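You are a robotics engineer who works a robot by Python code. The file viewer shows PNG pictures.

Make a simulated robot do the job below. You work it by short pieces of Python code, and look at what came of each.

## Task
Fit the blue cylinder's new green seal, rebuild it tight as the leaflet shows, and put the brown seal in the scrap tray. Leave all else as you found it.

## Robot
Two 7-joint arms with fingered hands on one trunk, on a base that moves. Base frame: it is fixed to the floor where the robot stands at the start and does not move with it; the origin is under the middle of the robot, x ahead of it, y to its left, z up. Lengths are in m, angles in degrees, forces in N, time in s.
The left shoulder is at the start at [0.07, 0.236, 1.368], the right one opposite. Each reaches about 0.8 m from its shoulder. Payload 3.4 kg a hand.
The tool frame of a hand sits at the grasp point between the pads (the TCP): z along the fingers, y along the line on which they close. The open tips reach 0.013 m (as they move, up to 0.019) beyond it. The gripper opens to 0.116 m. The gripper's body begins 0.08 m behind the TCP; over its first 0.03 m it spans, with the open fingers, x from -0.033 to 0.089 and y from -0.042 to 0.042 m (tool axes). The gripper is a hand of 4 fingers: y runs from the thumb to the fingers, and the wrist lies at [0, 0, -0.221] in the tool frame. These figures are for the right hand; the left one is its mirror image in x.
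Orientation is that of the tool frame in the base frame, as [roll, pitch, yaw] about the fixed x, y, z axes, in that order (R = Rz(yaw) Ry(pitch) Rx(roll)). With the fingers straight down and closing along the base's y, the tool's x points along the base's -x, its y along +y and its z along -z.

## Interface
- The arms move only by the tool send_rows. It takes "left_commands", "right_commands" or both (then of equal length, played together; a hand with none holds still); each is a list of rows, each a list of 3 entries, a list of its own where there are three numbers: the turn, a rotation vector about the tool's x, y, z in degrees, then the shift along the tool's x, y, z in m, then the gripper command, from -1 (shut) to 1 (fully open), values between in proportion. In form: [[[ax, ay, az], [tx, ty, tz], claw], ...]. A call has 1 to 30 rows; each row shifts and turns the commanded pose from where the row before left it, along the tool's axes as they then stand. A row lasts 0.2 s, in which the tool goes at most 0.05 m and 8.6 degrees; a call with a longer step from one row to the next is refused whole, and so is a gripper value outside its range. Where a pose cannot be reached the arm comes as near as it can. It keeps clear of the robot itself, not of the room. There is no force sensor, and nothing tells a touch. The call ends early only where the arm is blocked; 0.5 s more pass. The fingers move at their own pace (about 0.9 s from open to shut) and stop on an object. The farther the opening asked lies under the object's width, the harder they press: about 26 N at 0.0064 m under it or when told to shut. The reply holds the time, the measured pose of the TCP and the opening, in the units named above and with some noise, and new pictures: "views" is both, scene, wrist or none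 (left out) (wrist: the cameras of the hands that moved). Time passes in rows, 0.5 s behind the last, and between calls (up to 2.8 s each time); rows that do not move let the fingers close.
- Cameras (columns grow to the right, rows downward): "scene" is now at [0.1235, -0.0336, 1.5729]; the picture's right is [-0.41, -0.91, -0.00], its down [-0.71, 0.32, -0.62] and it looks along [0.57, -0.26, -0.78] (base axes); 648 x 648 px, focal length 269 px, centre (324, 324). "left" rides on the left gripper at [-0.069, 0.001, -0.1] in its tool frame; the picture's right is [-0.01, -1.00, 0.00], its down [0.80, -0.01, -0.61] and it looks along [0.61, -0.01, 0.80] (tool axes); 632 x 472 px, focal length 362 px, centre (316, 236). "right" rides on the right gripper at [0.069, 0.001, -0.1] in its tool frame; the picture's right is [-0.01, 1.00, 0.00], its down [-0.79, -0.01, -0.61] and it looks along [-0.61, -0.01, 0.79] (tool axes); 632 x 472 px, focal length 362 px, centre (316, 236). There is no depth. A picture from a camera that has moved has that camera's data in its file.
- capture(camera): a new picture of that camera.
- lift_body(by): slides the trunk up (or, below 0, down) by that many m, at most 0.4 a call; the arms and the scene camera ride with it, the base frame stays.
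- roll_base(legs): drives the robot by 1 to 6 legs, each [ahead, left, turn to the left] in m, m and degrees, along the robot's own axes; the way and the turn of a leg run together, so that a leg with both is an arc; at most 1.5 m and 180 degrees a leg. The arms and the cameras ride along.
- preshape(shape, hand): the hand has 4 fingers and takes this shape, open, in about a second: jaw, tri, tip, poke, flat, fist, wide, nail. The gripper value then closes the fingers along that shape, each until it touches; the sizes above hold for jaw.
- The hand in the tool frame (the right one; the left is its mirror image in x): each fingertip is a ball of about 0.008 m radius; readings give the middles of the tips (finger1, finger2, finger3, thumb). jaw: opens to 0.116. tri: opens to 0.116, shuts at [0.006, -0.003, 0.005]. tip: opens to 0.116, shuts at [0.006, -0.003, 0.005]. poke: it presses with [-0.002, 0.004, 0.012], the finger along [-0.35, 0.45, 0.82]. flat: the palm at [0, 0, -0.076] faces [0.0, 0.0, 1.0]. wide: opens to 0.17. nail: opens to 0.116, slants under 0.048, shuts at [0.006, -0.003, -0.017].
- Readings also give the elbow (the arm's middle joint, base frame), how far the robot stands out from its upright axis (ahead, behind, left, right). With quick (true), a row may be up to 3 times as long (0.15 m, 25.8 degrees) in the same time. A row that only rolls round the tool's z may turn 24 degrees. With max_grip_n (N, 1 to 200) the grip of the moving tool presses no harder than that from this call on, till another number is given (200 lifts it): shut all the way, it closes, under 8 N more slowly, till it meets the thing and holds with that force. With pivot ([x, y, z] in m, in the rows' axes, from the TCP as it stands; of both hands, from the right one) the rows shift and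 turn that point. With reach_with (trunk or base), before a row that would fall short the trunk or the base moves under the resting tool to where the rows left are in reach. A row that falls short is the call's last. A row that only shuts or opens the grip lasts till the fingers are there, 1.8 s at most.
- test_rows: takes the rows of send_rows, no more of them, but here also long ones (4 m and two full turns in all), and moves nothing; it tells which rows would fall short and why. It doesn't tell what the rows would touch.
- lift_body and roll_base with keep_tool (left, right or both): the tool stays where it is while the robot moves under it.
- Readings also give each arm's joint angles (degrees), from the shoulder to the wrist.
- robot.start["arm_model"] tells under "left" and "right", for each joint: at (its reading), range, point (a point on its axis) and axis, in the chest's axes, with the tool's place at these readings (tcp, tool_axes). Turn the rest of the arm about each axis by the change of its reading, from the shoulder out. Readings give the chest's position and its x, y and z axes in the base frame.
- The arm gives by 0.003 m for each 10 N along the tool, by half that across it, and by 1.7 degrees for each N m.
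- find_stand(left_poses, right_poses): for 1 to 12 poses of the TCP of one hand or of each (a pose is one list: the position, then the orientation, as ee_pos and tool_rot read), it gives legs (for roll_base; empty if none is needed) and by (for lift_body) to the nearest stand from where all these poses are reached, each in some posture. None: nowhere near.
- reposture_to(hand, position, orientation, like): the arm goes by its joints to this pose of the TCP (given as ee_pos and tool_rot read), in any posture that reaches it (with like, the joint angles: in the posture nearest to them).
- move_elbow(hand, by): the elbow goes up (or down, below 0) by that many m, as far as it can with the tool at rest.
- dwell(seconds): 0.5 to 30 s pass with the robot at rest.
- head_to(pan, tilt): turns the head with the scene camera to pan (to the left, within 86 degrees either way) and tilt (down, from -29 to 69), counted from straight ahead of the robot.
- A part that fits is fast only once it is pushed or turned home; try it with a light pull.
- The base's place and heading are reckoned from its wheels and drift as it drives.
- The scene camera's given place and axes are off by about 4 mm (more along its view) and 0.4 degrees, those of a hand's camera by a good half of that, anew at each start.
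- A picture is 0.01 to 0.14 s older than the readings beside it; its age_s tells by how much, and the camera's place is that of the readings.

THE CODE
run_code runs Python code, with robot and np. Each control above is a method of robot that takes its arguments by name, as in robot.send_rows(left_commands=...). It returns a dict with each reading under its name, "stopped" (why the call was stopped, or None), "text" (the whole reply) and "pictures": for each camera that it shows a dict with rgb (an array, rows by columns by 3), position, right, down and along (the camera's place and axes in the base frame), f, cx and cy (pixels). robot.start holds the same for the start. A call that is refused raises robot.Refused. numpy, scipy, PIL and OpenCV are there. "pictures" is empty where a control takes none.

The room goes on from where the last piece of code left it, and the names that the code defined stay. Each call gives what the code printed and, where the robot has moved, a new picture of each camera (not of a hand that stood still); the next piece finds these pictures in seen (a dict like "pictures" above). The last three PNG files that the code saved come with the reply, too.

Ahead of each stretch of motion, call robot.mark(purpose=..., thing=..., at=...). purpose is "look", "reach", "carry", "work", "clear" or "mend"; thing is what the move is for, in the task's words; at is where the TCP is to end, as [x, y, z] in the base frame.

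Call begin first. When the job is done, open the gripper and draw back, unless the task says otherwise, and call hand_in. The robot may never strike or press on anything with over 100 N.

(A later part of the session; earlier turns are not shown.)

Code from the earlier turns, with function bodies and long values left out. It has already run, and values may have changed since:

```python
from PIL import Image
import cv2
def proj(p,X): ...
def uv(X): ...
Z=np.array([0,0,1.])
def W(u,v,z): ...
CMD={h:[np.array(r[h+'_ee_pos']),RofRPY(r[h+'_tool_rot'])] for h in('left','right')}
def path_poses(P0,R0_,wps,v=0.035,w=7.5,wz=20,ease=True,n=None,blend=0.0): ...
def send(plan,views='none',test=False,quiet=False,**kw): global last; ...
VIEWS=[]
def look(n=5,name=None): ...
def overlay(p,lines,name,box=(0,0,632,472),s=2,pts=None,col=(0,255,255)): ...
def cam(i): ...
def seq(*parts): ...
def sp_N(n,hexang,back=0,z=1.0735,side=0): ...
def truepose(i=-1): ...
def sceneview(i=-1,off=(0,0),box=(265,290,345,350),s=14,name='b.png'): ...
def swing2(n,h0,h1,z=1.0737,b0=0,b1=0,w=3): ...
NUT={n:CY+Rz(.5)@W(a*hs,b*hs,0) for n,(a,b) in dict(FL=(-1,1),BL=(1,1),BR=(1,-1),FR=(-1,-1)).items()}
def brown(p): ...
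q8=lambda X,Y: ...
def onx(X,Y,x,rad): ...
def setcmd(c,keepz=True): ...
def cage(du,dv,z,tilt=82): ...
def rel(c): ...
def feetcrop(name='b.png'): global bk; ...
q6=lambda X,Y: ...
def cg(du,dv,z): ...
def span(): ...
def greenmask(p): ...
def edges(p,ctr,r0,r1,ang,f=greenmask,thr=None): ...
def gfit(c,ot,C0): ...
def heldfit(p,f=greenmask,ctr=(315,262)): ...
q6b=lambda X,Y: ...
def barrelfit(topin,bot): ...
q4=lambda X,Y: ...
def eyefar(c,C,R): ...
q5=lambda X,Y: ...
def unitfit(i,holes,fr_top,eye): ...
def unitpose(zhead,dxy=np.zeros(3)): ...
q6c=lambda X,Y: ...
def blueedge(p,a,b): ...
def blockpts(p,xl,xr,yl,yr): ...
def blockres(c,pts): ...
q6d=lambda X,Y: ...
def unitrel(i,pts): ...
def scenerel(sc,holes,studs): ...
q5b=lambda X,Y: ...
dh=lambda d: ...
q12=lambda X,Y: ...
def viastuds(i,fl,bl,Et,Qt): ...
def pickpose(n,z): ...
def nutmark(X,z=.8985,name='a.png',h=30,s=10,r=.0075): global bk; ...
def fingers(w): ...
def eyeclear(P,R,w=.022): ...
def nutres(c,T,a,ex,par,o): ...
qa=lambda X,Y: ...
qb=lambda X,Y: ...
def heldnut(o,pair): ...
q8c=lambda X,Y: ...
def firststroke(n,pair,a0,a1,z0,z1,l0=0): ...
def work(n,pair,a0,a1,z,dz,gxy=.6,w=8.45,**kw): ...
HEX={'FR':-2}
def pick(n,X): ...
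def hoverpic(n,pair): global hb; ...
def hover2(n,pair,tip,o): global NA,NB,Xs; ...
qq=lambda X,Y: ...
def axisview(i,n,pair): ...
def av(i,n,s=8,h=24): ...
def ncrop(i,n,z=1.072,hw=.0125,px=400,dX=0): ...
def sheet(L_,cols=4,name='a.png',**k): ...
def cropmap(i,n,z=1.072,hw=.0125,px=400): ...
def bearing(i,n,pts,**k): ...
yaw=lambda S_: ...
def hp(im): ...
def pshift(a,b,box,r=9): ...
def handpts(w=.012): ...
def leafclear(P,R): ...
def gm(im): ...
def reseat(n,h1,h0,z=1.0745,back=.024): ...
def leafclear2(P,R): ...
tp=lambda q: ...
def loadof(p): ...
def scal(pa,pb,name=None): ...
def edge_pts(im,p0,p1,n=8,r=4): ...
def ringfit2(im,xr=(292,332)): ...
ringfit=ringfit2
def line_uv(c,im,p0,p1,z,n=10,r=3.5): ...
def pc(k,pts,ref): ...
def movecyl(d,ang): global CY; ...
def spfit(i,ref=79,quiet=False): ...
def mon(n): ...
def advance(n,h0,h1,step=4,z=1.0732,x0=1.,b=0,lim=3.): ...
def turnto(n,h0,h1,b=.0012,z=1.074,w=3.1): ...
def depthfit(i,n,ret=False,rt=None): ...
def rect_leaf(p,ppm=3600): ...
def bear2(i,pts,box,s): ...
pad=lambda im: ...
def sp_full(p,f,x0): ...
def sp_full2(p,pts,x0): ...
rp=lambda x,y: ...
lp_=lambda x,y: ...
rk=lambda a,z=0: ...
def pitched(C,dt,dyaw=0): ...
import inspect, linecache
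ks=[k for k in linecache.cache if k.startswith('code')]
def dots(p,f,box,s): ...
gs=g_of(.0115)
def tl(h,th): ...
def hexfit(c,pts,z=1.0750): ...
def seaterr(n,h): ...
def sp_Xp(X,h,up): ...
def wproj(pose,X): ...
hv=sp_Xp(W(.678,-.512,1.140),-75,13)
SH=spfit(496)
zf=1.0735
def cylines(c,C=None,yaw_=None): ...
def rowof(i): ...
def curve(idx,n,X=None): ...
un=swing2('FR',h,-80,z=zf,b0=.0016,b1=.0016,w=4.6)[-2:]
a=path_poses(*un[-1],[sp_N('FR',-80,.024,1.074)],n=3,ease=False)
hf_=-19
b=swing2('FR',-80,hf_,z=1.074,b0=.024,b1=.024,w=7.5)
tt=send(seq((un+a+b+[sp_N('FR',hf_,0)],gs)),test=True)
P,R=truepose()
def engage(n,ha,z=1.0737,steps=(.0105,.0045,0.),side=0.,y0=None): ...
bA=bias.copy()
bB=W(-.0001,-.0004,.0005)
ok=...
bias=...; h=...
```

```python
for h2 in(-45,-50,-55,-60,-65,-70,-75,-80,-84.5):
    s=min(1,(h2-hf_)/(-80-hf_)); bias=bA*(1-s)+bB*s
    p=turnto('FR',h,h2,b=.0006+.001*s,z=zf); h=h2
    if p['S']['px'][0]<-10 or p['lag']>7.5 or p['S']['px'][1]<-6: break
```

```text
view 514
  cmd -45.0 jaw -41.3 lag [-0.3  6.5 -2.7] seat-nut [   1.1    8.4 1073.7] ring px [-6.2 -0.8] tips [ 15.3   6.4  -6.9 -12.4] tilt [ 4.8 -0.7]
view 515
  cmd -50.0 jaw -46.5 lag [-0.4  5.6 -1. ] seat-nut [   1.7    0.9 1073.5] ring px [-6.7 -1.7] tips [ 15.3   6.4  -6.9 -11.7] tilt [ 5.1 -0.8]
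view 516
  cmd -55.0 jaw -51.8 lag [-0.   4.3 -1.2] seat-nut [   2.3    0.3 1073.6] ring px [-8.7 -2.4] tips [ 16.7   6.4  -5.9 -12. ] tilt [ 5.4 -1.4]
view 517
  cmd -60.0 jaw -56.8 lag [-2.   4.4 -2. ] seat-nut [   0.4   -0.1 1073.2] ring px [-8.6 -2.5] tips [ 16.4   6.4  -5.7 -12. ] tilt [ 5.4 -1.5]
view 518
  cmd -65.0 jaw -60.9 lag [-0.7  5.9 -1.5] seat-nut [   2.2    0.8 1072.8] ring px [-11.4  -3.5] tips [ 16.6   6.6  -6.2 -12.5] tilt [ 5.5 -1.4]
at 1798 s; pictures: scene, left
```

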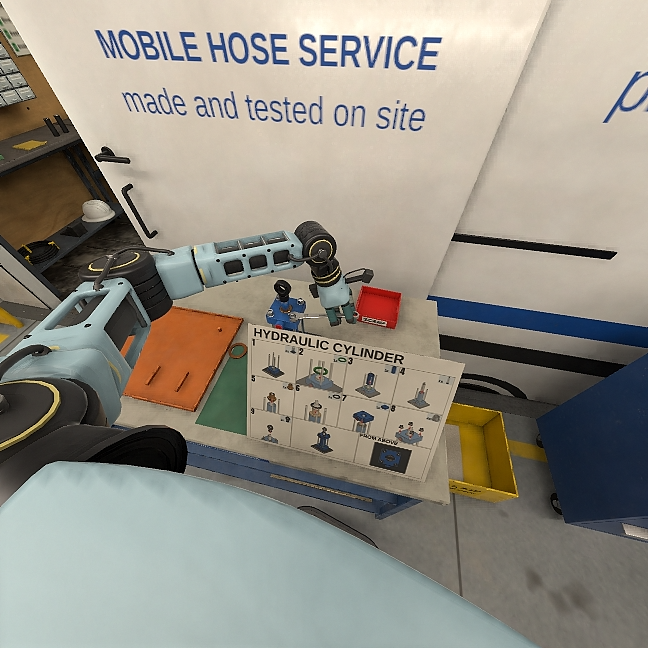

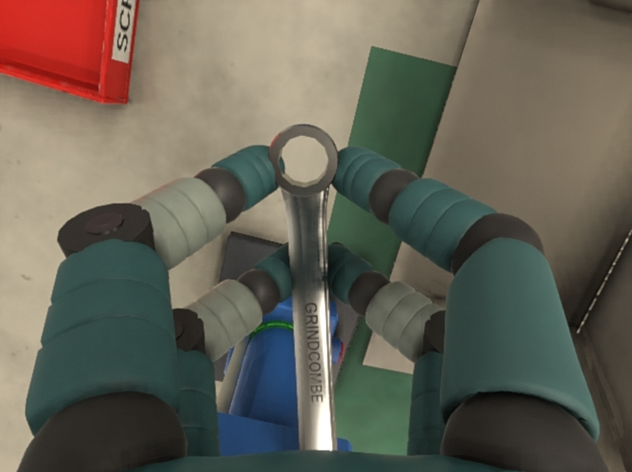

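```python
for h2 in(-69,-73,-77,-81,-85):
    s=min(1,(h2-hf_)/(-80-hf_)); bias=bA*(1-s)+bB*s
    p=turnto('FR',h,h2,b=.0009+.001*s,z=zf); h=h2
    if p['S']['px'][0]<-14.5 or p['lag']>8 or p['S']['px'][1]<-7: break
scal(VIEWS[506],VIEWS[-1])
```

```text
view 519
  cmd -69.0 jaw -65.4 lag [-0.6  4.5 -1.9] seat-nut [   2.7   -0.3 1072.5] ring px [-11.8  -3.5] tips [ 16.6   6.6  -5.2 -11.4] tilt [ 5.7 -1.6]
view 520
  cmd -73.0 jaw -69.0 lag [-1.2  4.9 -1.6] seat-nut [   2.3    0.2 1072.7] ring px [-13.7  -3.9] tips [ 18.    6.6  -6.5 -11.4] tilt [ 5.8 -1.9]
view 521
  cmd -77.0 jaw -73.2 lag [-1.6  4.5 -1.2] seat-nut [   1.9    0.5 1073.5] ring px [-13.6  -3.5] tips [ 18.    6.6  -6.5 -11.4] tilt [ 5.8 -1.7]
view 522
  cmd -81.0 jaw -76.8 lag [-1.3  5.2 -1.1] seat-nut [   2.3    0.8 1073.1] ring px [-14.   -3.6] tips [ 18.    6.6  -6.5 -11.4] tilt [ 5.8 -2.1]
view 523
  cmd -85.0 jaw -81.2 lag [-2.1  4.4 -1.5] seat-nut [   1.6    0.3 1072.5] ring px [-13.4  -4.2] tips [ 18.    6.6  -6.5 -11.4] tilt [ 5.9 -2.5]
Traceback (most recent call last):
  File "code500", line 5, in <module>
    scal(VIEWS[506],VIEWS[-1])
    ~~~~^^^^^^^^^^^^^^^^^^^^^^
  File "code414", line 8, in scal
    s=np.array([sh(b) for b in st]); print('static',s.round(2).tolist())
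                ~~^^^
  File "code414", line 7, in sh
    _,w=cv2.findTransformECC(ga[y0:y1,x0:x1],gb,w,cv2.MOTION_TRANSLATION,(3,60,1e-5),None,3); return w[:,2]-[x0,y0]
        ~~~~~~~~~~~~~~~~~~~~^^^^^^^^^^^^^^^^^^^^^^^^^^^^^^^^^^^^^^^^^^^^^^^^^^^^^^^^^^^^^^^^
cv2.error: OpenCV(4.12.0) /io/opencv/modules/video/src/ecc.cpp:589: error: (-7:Iterations do not converge) The algorithm stopped before its convergence. The correlation is going to be minimized. Images may be uncorrelated or non-overlapped in function 'findTransformECC'
at 1804 s; pictures: scene, left
```

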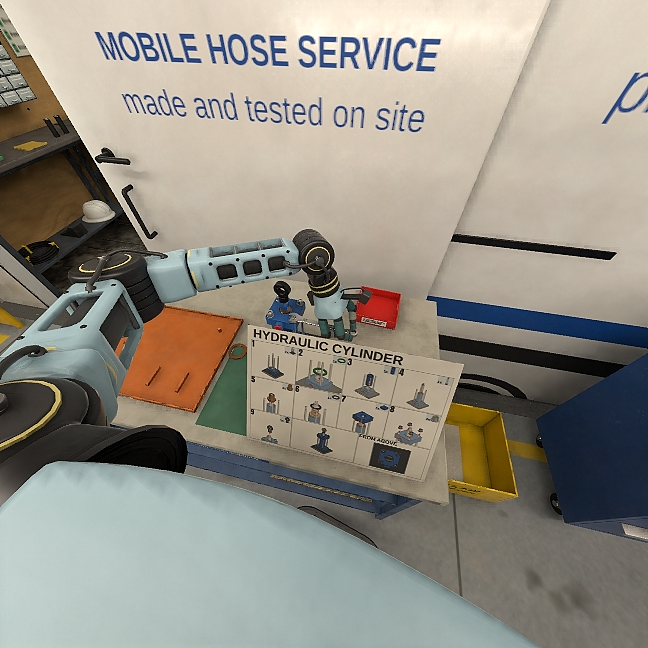

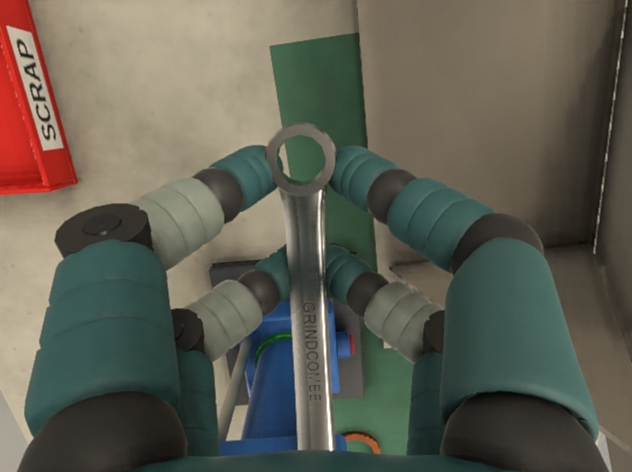

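```python
send(seq((swing2('FR',h,-79.5,z=zf,b0=.0019,b1=.0016,w=3.5),gs)),quiet=True); p=mon('FR'); h=-79.5
Image.fromarray(np.hstack([overlay(VIEWS[k],[],None,(200,230,430,460),3) for k in(505,523)])).save('a.png')
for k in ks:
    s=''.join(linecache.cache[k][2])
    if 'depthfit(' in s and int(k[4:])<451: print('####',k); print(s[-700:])
```

```text
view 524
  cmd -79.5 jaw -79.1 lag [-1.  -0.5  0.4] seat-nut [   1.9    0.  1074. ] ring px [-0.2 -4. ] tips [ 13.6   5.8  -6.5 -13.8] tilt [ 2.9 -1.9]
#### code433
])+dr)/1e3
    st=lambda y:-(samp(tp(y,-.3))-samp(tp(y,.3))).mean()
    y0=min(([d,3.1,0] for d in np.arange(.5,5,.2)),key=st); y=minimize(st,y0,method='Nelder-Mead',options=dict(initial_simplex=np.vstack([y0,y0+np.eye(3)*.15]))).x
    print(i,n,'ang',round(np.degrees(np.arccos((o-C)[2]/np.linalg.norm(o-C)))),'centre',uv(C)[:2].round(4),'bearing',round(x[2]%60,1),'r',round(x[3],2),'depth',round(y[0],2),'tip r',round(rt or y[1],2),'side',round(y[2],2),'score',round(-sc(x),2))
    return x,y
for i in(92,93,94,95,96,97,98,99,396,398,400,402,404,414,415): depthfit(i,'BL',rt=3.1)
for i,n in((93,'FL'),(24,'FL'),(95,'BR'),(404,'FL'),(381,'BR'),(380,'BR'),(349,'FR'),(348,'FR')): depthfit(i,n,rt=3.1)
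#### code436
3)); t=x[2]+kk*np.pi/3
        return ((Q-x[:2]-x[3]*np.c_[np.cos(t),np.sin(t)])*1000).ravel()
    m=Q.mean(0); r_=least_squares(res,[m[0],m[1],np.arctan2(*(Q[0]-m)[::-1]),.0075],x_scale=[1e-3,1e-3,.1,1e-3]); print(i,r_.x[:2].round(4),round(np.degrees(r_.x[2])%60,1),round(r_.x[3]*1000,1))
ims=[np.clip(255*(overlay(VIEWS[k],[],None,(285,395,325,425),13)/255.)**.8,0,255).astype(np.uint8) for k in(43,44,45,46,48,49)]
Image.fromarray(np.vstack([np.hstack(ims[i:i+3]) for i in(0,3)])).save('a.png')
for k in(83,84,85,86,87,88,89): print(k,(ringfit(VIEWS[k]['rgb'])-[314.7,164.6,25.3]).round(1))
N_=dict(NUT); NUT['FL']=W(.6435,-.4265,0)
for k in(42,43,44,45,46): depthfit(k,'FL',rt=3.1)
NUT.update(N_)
at 1805 s; pictures: scene, left, a.png
```

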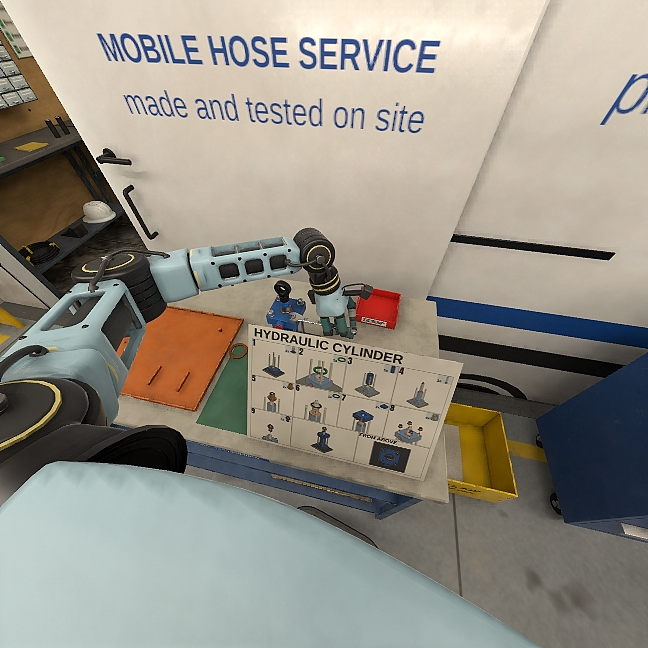

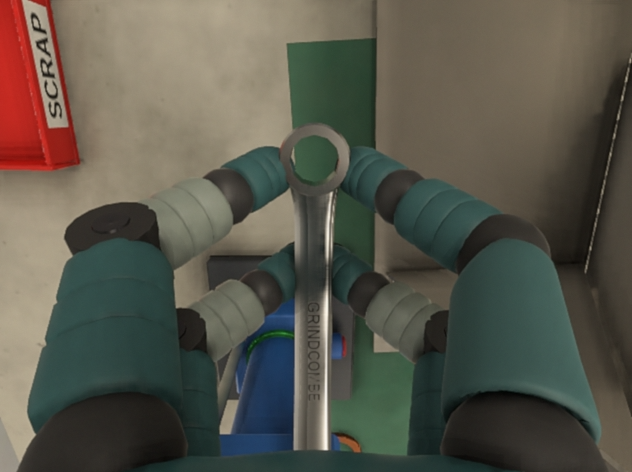

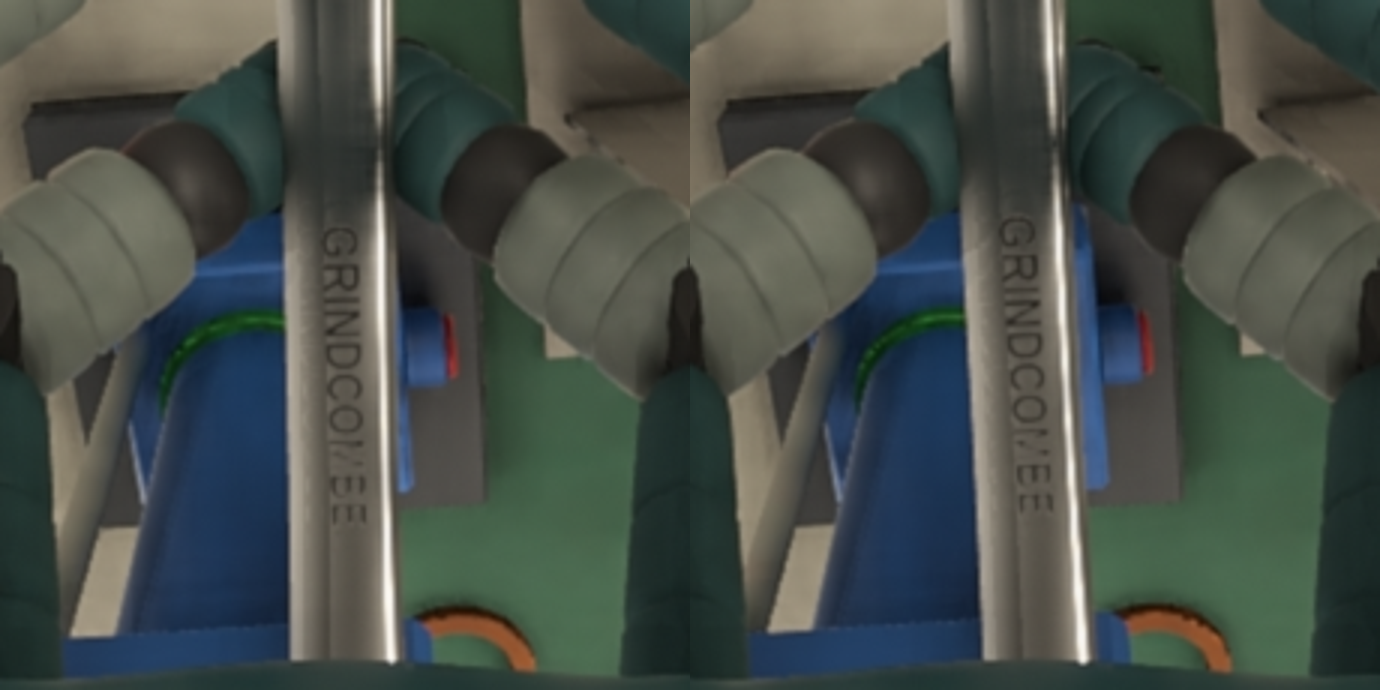

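```python
sheet([(i,'FR') for i in(347,348,349,351,352,353,354,355,356,358,360,362,364,366,368,370,372,374)],cols=6,px=260,hw=.0135,dX=W(-.0015,-.0035,0))
```

```text
at 1805 s; pictures: a.png
```

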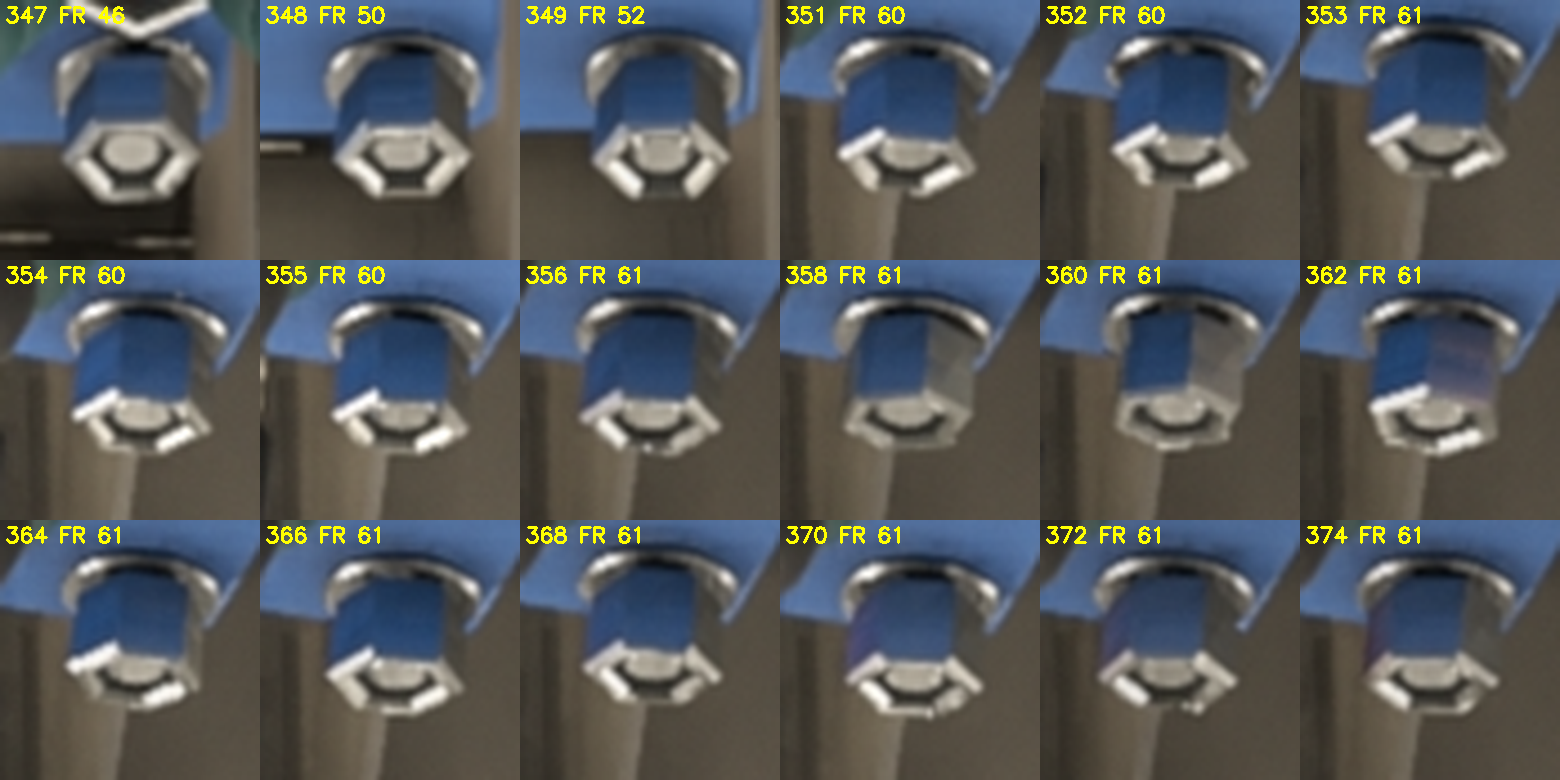

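```python
N0={'FL':W(.6435,-.4265,0),'BL':W(.7015,-.4262,0),'BR':W(.7008,-.4845,0),'FR':W(.6428,-.4850,0)}
vis={n:[] for n in NUT}
for i in list(range(0,112))+list(range(285,350)):
    p=VIEWS[i]
    try:
        for n in NUT:
            X=N0[n]+Z*1.0755; q=proj(p,X); d=np.array(p['position'])-X
            if 215<q[0]<415 and 20<q[1]<440 and np.linalg.norm(d)<.22 and (X-p['position'])@np.array(p['along'])>0: vis[n].append((i,int(np.linalg.norm(d)*1000),int(np.degrees(np.arccos(d[2]/np.linalg.norm(d))))))
    except Exception as e: pass
for n in vis: print(n,vis[n])
```

```text
FL [(3, 195, 31), (4, 195, 33), (5, 174, 20), (6, 171, 16), (7, 173, 15), (8, 187, 15), (9, 177, 16), (10, 193, 31), (11, 174, 17), (12, 181, 15), (16, 183, 81), (23, 198, 63), (24, 180, 61), (25, 180, 61), (92, 189, 49), (93, 177, 55), (94, 177, 55), (96, 178, 54), (97, 179, 55), (99, 176, 55), (100, 176, 54), (102, 177, 55), (103, 177, 55), (109, 184, 55), (110, 186, 56), (111, 186, 56), (288, 169, 13), (289, 204, 12), (319, 148, 20), (320, 125, 22), (321, 125, 22), (322, 125, 22), (323, 120, 24), (324, 117, 14), (325, 119, 14), (326, 116, 13), (327, 115, 13), (328, 115, 13), (329, 115, 14), (330, 115, 14), (331, 114, 15), (332, 115, 13), (333, 114, 14), (334, 115, 13), (335, 113, 13), (336, 112, 14), (337, 115, 14), (338, 111, 13), (339, 113, 16), (340, 112, 15), (341, 116, 16), (342, 113, 14), (343, 113, 14), (344, 113, 13)]
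BL [(3, 195, 31), (4, 185, 28), (5, 166, 11), (6, 192, 31), (7, 194, 30), (8, 207, 29), (9, 198, 30), (10, 171, 16), (11, 196, 32), (12, 202, 30), (16, 182, 81), (92, 150, 34), (93, 134, 41), (94, 134, 41), (95, 135, 41), (96, 135, 40), (97, 136, 41), (98, 135, 40), (99, 134, 41), (100, 134, 41), (101, 133, 41), (102, 134, 41), (103, 134, 40), (104, 134, 40), (105, 136, 41), (106, 136, 41), (107, 135, 41), (108, 136, 42), (109, 140, 42), (110, 141, 43), (111, 141, 43), (288, 171, 16), (289, 208, 16)]
BR [(3, 173, 16), (4, 165, 10), (5, 187, 29), (6, 192, 31), (7, 194, 30), (8, 206, 29), (9, 198, 30), (10, 172, 17), (11, 196, 31), (12, 202, 30), (95, 178, 55), (98, 179, 55), (101, 174, 54), (104, 178, 55), (105, 180, 55), (106, 180, 55), (107, 179, 55), (108, 181, 56), (288, 191, 30), (347, 160, 32), (348, 147, 37), (349, 140, 39)]
FR [(3, 173, 16), (4, 177, 23), (5, 194, 32), (6, 170, 16), (7, 173, 15), (8, 186, 15), (9, 177, 15), (10, 194, 32), (11, 174, 17), (12, 181, 15), (92, 202, 52), (93, 193, 58), (94, 192, 58), (99, 195, 58), (100, 195, 58), (101, 197, 59), (288, 189, 29), (292, 147, 20), (293, 126, 24), (294, 119, 25), (295, 117, 14), (296, 118, 15), (297, 118, 14), (298, 118, 14), (299, 117, 15), (300, 117, 15), (301, 114, 14), (302, 116, 14), (303, 115, 15), (304, 115, 15), (305, 115, 15), (306, 115, 14), (307, 115, 16), (308, 114, 15), (309, 114, 15), (310, 112, 15), (311, 119, 15), (312, 112, 16), (313, 115, 15), (314, 115, 14), (315, 115, 15), (316, 113, 16), (347, 198, 46), (348, 188, 51), (349, 182, 53)]
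at 1805 s; pictures: none, as the robot has not moved
```

```python
N_=dict(NUT); NUT.update(N0)
ims=[ncrop(i,n,px=300,hw=.015) for i,n in[(5,'FR'),(10,'FR'),(3,'FL'),(5,'BR'),(3,'BL'),(93,'FL'),(95,'BR'),(93,'BL'),(347,'FR'),(349,'FR'),(314,'FR'),(316,'FR'),(344,'FL'),(381,'BR'),(404,'BL')]]
NUT.update(N_); ims+=[ncrop(i,n,px=300,hw=.015) for i,n in[(456,'BR'),(495,'BR'),(495,'FR'),(404,'FL'),(507,'BR')]]
Image.fromarray(np.vstack([np.hstack(ims[i:i+5]) for i in range(0,20,5)])).save('a.png')
```

```text
at 1805 s; pictures: a.png
```

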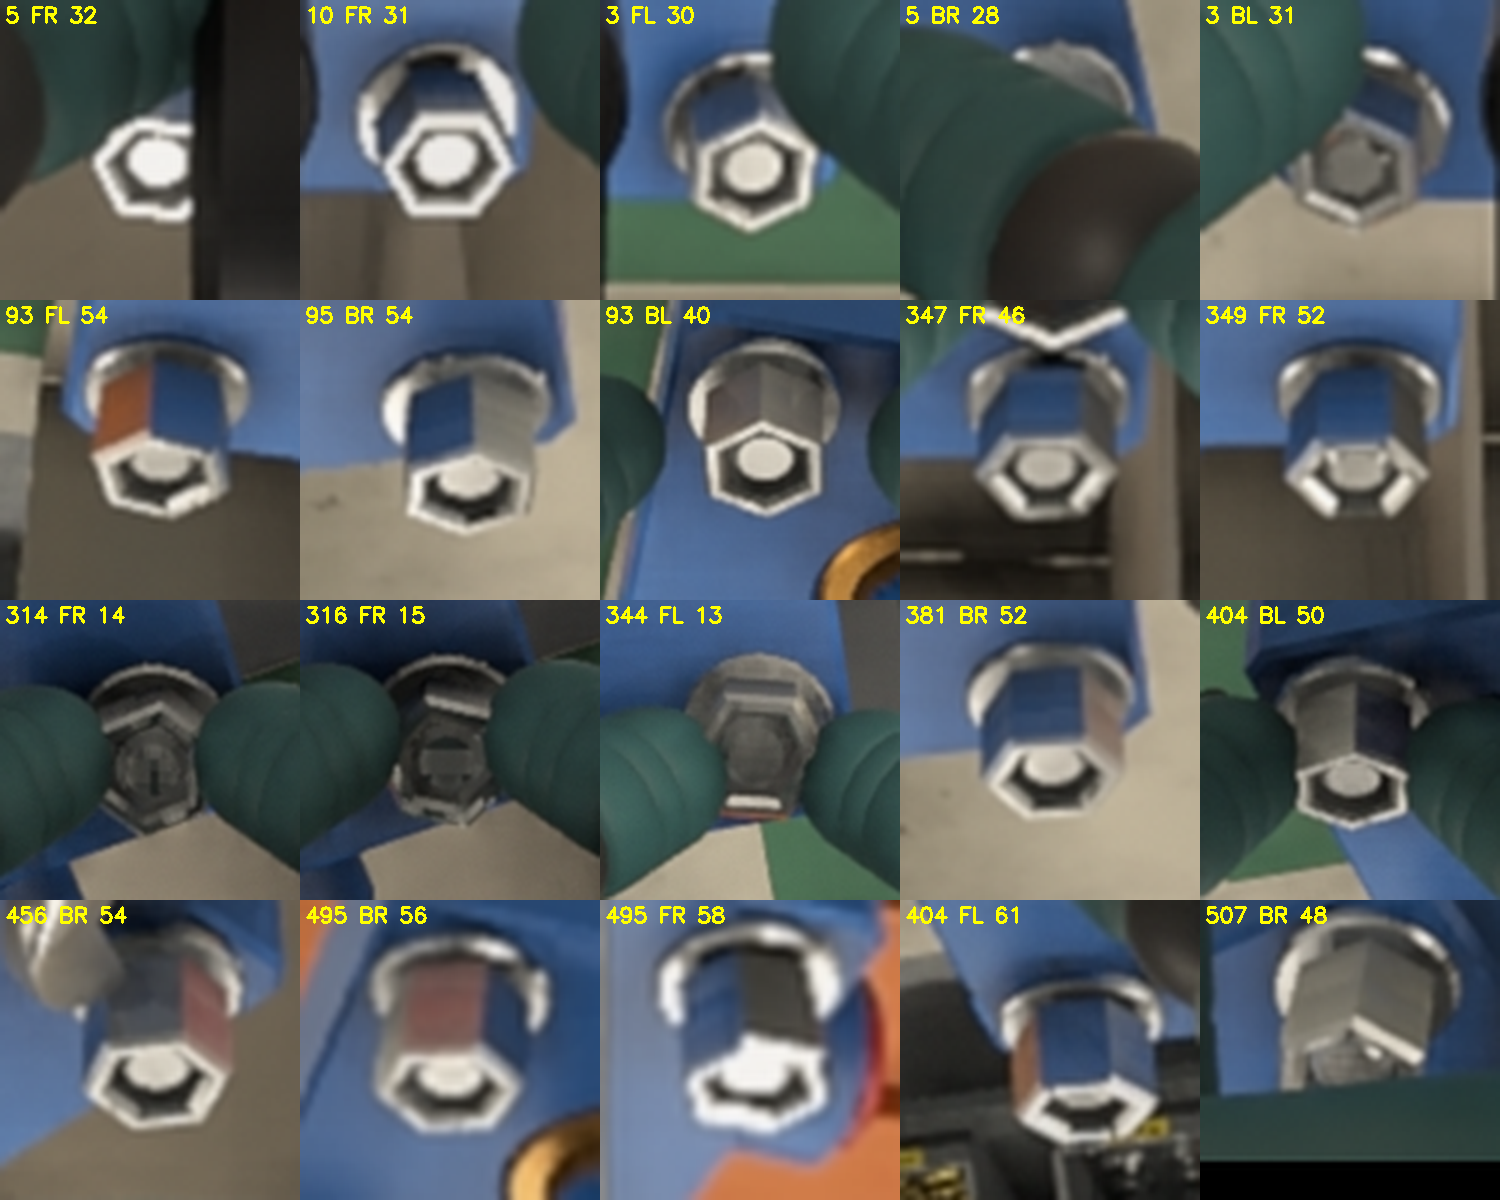

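```python
N_=dict(NUT); NUT.update(N0)
def gam(im,g=.6): return np.clip(255*(im/255.)**g,0,255).astype(np.uint8)
ims=[gam(ncrop(i,'FR',z=1.074,px=260,hw=.016)) for i in(293,294,295,296,297,298,299,300,301,302,303,304,305,306,307,308,309,310,311,312,313,314,315,316)]
NUT.update(N_)
Image.fromarray(np.vstack([np.hstack(ims[i:i+6]) for i in range(0,24,6)])).save('a.png')
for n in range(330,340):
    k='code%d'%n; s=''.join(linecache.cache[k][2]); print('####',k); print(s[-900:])
```

```text
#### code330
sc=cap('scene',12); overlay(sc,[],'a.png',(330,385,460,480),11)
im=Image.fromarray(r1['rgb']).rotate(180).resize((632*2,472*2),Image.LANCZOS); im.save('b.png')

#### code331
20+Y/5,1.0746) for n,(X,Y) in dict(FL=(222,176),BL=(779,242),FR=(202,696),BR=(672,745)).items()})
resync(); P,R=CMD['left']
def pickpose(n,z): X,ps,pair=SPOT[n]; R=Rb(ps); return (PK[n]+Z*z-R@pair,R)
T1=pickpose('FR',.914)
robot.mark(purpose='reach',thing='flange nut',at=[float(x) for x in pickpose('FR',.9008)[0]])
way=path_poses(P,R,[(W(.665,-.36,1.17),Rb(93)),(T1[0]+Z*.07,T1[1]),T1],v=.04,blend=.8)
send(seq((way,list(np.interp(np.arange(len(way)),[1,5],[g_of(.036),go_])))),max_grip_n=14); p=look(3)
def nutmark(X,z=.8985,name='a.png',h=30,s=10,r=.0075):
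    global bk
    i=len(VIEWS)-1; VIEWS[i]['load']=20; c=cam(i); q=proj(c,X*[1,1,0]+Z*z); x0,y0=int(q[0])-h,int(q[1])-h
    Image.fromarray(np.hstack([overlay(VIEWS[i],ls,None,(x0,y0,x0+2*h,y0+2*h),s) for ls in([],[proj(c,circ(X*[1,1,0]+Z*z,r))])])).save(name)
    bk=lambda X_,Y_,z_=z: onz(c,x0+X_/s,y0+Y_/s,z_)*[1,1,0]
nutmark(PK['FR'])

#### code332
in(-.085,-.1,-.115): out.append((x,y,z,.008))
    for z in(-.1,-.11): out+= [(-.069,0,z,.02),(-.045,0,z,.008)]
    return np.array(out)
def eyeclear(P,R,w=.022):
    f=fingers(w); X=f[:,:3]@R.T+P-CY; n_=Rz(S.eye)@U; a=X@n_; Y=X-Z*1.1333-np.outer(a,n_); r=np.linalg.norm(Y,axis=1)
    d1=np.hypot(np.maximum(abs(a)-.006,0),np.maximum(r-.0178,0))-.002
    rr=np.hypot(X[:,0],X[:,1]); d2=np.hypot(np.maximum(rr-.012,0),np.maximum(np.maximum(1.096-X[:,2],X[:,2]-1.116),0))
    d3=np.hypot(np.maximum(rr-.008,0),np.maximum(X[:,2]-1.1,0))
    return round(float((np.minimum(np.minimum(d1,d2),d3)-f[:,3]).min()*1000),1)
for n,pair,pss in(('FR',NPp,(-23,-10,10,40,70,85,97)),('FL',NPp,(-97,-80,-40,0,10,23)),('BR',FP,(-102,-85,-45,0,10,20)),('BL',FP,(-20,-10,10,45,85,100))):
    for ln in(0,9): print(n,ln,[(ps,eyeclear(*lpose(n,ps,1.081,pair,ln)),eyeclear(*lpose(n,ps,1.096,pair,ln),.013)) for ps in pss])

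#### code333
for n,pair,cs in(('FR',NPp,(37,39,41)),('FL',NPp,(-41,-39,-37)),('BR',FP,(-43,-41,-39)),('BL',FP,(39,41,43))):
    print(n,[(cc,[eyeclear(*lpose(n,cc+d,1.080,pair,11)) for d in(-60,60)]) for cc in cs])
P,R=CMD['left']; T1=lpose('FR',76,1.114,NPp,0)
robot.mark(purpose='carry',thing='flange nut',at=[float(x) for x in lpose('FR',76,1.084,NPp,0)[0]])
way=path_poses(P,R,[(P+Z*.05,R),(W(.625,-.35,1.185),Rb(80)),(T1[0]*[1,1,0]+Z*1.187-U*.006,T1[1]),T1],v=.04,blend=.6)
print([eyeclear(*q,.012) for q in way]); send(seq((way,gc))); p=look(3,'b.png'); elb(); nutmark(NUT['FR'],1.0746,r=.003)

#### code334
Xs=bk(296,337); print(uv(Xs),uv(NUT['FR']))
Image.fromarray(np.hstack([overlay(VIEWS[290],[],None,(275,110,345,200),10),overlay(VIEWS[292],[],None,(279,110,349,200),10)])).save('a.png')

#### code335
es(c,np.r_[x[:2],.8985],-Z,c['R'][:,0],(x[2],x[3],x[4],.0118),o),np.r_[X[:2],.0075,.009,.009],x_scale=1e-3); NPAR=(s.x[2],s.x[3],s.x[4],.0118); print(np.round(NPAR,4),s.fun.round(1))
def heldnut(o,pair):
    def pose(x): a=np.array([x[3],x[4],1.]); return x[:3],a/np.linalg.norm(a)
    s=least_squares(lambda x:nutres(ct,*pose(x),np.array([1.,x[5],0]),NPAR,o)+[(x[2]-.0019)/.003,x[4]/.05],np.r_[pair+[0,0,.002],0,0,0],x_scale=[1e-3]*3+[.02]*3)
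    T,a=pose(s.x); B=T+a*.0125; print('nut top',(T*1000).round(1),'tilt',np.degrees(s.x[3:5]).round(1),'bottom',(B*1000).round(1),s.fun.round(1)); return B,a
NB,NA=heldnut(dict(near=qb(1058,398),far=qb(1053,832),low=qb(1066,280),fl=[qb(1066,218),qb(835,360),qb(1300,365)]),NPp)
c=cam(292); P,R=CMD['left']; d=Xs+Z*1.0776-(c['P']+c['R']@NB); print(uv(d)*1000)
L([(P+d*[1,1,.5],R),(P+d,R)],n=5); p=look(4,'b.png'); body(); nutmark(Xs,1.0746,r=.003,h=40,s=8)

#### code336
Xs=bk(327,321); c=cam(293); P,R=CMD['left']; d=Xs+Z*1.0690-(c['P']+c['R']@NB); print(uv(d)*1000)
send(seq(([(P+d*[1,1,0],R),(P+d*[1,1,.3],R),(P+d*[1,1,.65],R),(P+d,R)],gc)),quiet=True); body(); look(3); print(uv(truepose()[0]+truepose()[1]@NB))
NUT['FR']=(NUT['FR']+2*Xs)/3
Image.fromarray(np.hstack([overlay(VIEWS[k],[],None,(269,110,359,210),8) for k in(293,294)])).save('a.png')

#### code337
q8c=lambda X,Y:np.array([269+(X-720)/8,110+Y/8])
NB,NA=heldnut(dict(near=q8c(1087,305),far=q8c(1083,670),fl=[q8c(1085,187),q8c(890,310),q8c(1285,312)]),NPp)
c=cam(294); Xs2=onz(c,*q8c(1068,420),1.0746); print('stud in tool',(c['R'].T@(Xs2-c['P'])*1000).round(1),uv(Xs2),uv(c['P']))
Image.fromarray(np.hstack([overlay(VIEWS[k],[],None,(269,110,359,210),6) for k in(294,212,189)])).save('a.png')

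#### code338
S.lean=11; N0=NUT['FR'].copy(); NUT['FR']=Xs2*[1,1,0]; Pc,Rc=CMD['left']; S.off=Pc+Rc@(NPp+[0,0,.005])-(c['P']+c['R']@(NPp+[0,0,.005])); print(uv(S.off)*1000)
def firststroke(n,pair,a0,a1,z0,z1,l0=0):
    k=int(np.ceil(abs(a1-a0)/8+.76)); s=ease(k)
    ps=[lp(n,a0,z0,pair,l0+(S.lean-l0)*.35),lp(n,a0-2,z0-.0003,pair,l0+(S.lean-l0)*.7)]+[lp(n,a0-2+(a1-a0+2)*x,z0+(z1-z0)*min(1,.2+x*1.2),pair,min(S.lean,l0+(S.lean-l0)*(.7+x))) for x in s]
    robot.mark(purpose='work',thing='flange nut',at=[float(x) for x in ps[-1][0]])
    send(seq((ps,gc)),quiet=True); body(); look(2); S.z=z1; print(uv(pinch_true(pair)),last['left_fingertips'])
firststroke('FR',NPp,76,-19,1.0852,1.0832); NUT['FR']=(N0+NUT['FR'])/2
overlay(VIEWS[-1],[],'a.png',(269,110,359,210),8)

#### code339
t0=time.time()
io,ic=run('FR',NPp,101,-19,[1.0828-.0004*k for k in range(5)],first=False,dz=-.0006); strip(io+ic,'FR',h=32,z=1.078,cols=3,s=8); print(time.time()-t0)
at 1805 s; pictures: a.png
```

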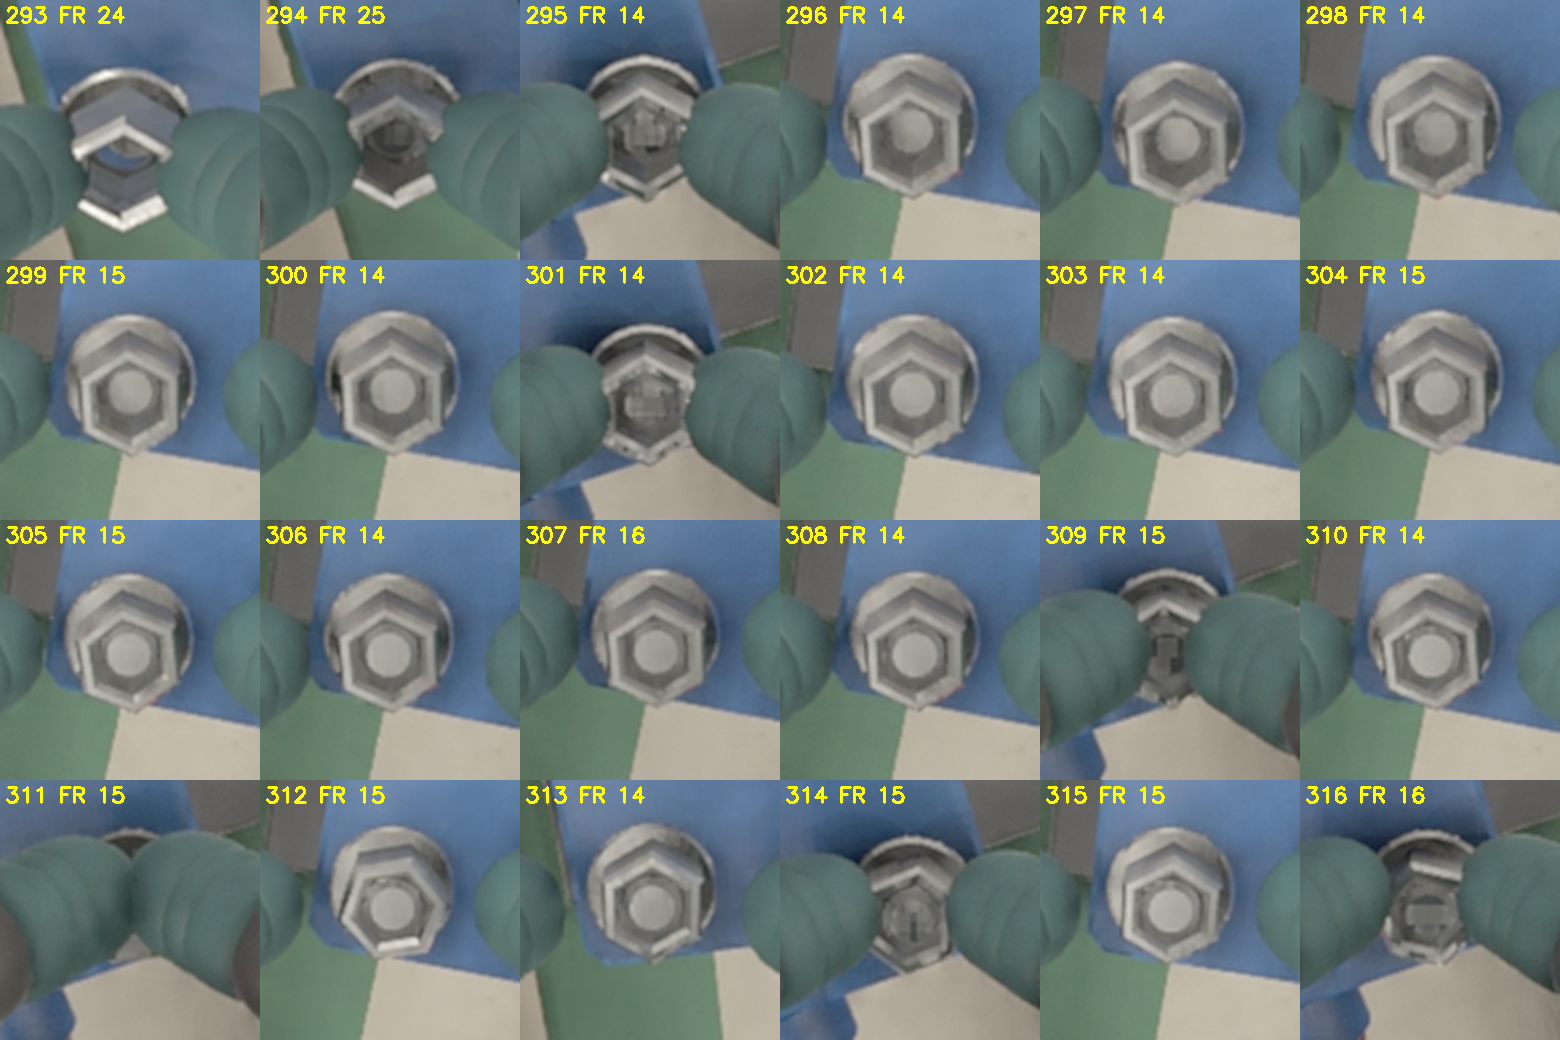

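```python
robot.mark(purpose='reach',thing='back-right flange nut, with the spanner, to check it is still tight',at=[float(x) for x in sp_N('BR',-40)[0]])
a=path_poses(*CMD['left'],[sp_N('FR',-79.5,.025,1.0745)],n=3,ease=False)
b=path_poses(*a[-1],[sp_Xp(W(.657,-.512,1.10),-88,5),hv],v=.025,w=7.5,blend=.7)
print([uv(P+R@SH['nut']).round(3).tolist() for P,R in a+b],[leafclear2(*q)[0] for q in a+b])
tt=send(seq((a+b,gs)),test=True)
if 'every row' in tt['text']:
    send(seq((a+b,gs)),quiet=True); p=look(10); i=len(VIEWS)-1; p['load']=20; c=cam(i); print(ringfit(p['rgb']))
    Image.fromarray(np.vstack([overlay(VIEWS[k],[],None,(240,370,390,455),8) for k in(495,i)])).save('a.png')
    for n in('FR','BR'): depthfit(i,n,rt=3.1)
```

```text
[[0.647, -0.49, 1.073], [0.648, -0.498, 1.074], [0.65, -0.505, 1.074], [0.652, -0.507, 1.084], [0.658, -0.51, 1.101], [0.667, -0.511, 1.119], [0.674, -0.511, 1.133], [0.679, -0.512, 1.141]] [34, 36, 37, 45, 61, 80, 98, 107]
every row is in reach
left fingertips at the last pose, as now bent (base frame): [[0.575, -0.787, 1.1], [0.564, -0.75, 1.099], [0.552, -0.751, 1.1], [0.547, -0.788, 1.099]]
view 525
[316.9212 163.2577  25.3725]
525 FR ang 59 centre [ 0.6448 -0.482 ] bearing 45.6 r 6.14 depth 1.12 tip r 3.1 side -0.04 score 0.38
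525 BR ang 57 centre [ 0.7023 -0.4851] bearing 16.4 r 6.33 depth 1.39 tip r 3.1 side -0.1 score 0.41
at 1808 s; pictures: scene, left, a.png
```

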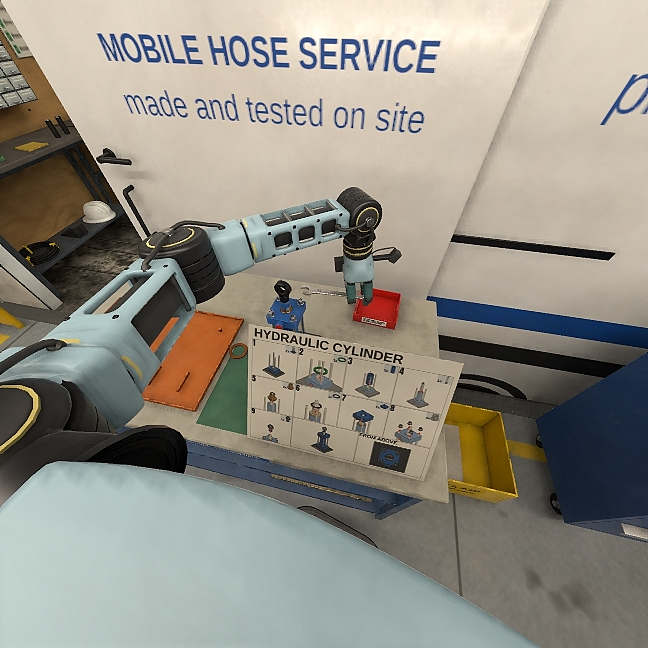

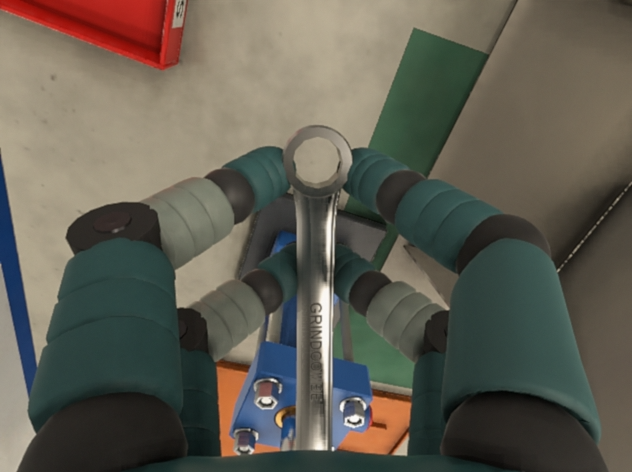

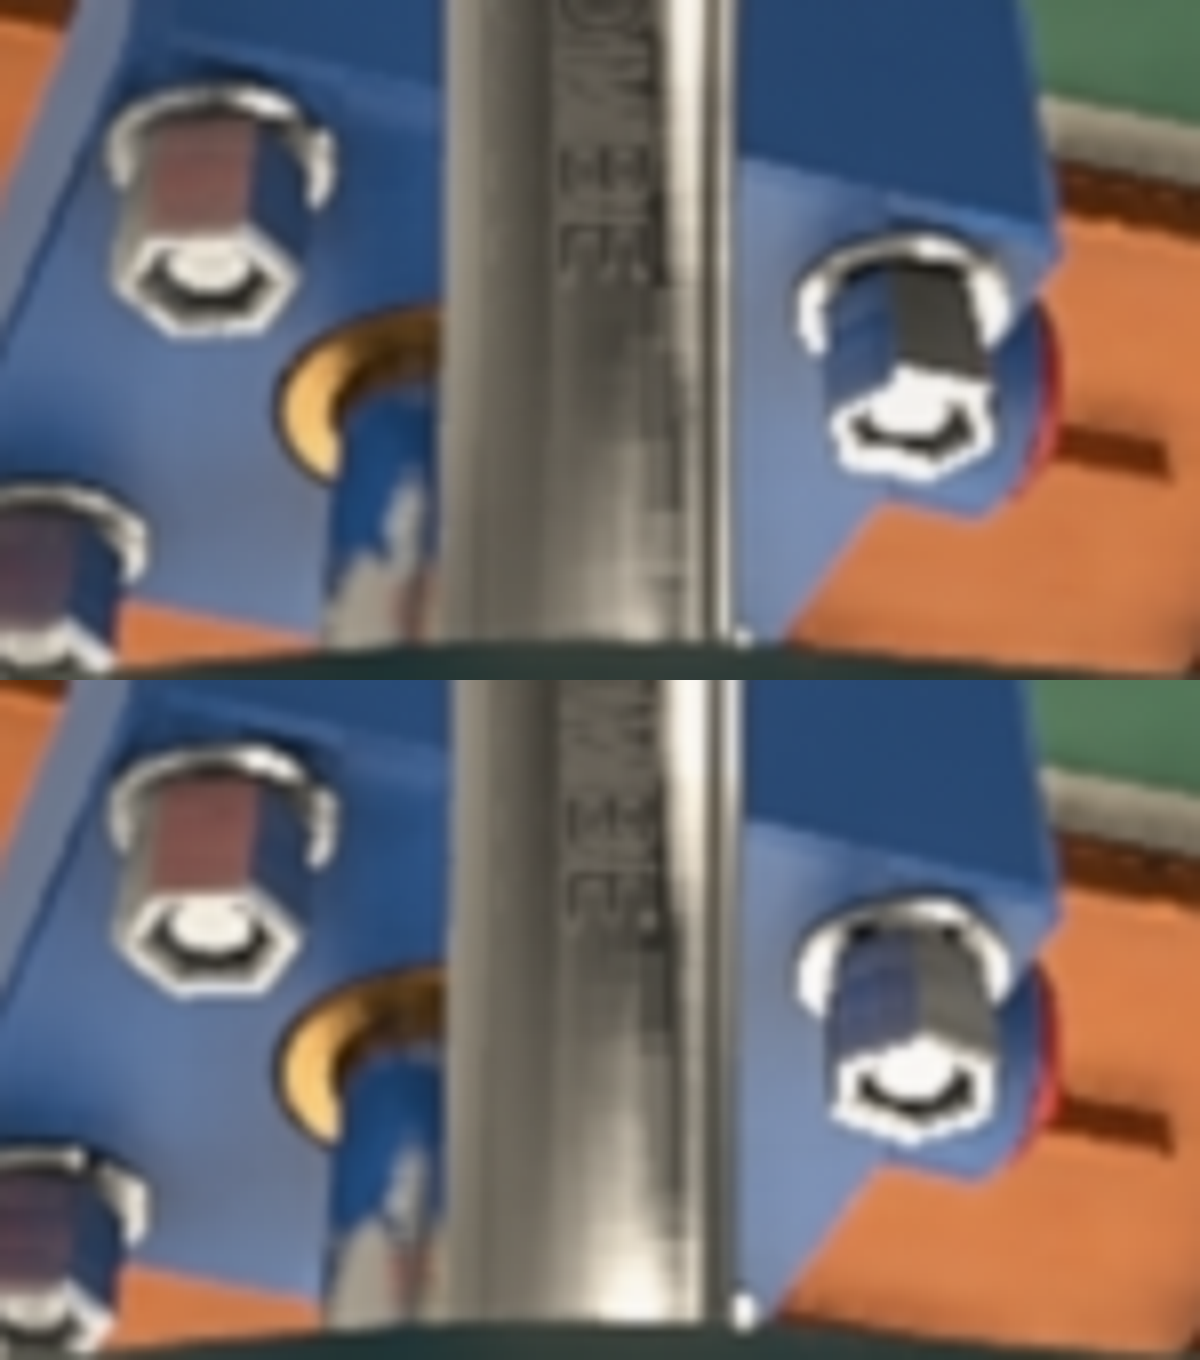

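```python
def ecc(ga,gb,box,mask=None,r=6):
    x0,y0,x1,y1=box; w=np.eye(2,3,dtype=np.float32); w[:,2]=[x0,y0]; d,_=pshift(ga,gb,box,r); w[:,2]+=d.astype(np.float32)
    cc,w=cv2.findTransformECC(ga[y0:y1,x0:x1],gb,w,cv2.MOTION_TRANSLATION,(3,100,1e-6),None,1); return (w[:,2]-[x0,y0]).round(2).tolist(),round(cc,3)
def gch(i): return VIEWS[i]['rgb'].astype(np.float32).mean(2)
ga,gb=gch(495),gch(525)
B=dict(BRflange=(251,378,284,388),BRtop=(252,397,280,414),gland=(272,406,293,430),BLflange=(236,427,261,436),FRflange=(338,397,368,404),FRflangeL=(337,402,343,416),FRstud=(349,420,358,426),corner=(364,395,376,408),farcorner=(345,431,370,440),edgeR=(334,386,368,397),headbotL=(255,340,295,356),headbotR=(335,358,374,372))
for k,bx in B.items():
    try: print(k,ecc(ga,gb,bx))
    except Exception as e: print(k,'fail')
c0,c1=cam(495),cam(525)
for nm,X in dict(BR=NUT['BR']+Z*1.065,BRt=NUT['BR']+Z*1.075,FR=NUT['FR']+Z*1.065,FRt=NUT['FR']+Z*1.075,BL=NUT['BL']+Z*1.065,hbL=NUT['BR']+W(.011,-.011,1.035),hbR=NUT['FR']+W(-.011,-.011,1.035)).items(): print(nm,proj(c0,X).round(1),(proj(c1,X)-proj(c0,X)).round(2),(proj(c0,X-Z*.001)-proj(c0,X)).round(2))
```

```text
BRflange ([0.4, -2.53], 0.945)
BRtop ([0.38, -2.54], 0.975)
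gland ([0.03, -2.17], 0.992)
BLflange ([-0.14, -2.04], 0.819)
FRflange ([0.12, -2.08], 0.886)
FRflangeL ([0.26, -2.36], 0.961)
FRstud ([0.46, -2.19], 0.984)
corner ([0.06, -1.52], 0.963)
farcorner ([0.04, -1.93], 0.946)
edgeR ([-0.28, -2.41], 0.992)
headbotL ([0.25, -2.1], 0.992)
headbotR ([-0.05, -2.02], 0.982)
BR [267.6 389.8] [-0.99 -0.96] [ 0.18 -1.4 ]
BRt [265.8 404.4] [-1.02 -0.94] [ 0.19 -1.51]
FR [352.7 407.9] [-0.54 -1.14] [-0.13 -1.41]
FRt [354.  422.6] [-0.54 -1.13] [-0.14 -1.51]
BL [246.7 436.8] [-0.6  -0.64] [ 0.23 -1.4 ]
hbL [260.4 338.2] [-1.06 -1.01] [ 0.19 -1.12]
hbR [368.7 362.9] [-0.52 -1.26] [-0.17 -1.15]
at 1808 s; pictures: none, as the robot has not moved
```

```python
HEX['FR']=45; hb_=-42; bias=W(0,.0008,-.0002)
t0=sp_N('BR',hb_,.024,1.0745)
b=path_poses(*CMD['left'],[sp_N('BR',hb_,.032,1.098,side=-.004),t0],v=.02,w=5,blend=.7); print([uv(P+R@SH['nut']).round(3).tolist() for P,R in b])
tt=send(seq((b+[sp_N('BR',hb_,0)]+swing2('BR',hb_,-90,w=6),gs)),test=True)
if 'every row' in tt['text']:
    send(seq((b+b[-1:],gs)),quiet=True); p=mon('BR'); _=spfit(len(VIEWS)-1); print(seaterr('BR',hb_)); sceneview(off=(-.9,-3.55),box=(282,282,332,316),s=24,name='a.png')
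```

```text
[[0.682, -0.511, 1.137], [0.689, -0.509, 1.13], [0.698, -0.508, 1.122], [0.707, -0.508, 1.114], [0.716, -0.508, 1.105], [0.721, -0.508, 1.094], [0.722, -0.503, 1.082], [0.721, -0.501, 1.075]]
every row is in reach
left fingertips at the last pose, as now bent (base frame): [[0.528, -0.764, 1.068], [0.537, -0.727, 1.058], [0.525, -0.721, 1.058], [0.502, -0.75, 1.066]]
view 526
  cmd -42.0 jaw -39.5 lag [-2.3  1.1 -0. ] seat-nut [  21.7    5.1 1074.9] ring px [ 2.  -1.5] tips [ 13.6   5.5  -7.3 -13.5] tilt [ 3.1 -1.4]
526 [('GR', [4.1, -3.1], 0.43), ('IN', [4.2, -3.3], 0.61), ('CO', [4.6, -3.7], 0.69), ('BE', [5.1, -4.2], 0.51)] ring [ 2.   -1.48  0.06] rot [-0.04 -1.02 -0.9 ] seat [118.8  -3.6 -49.6]
[22.3 -0.7]
jaw seat [ 0.7193 -0.4982  1.0756]
at 1810 s; pictures: scene, left, a.png
```

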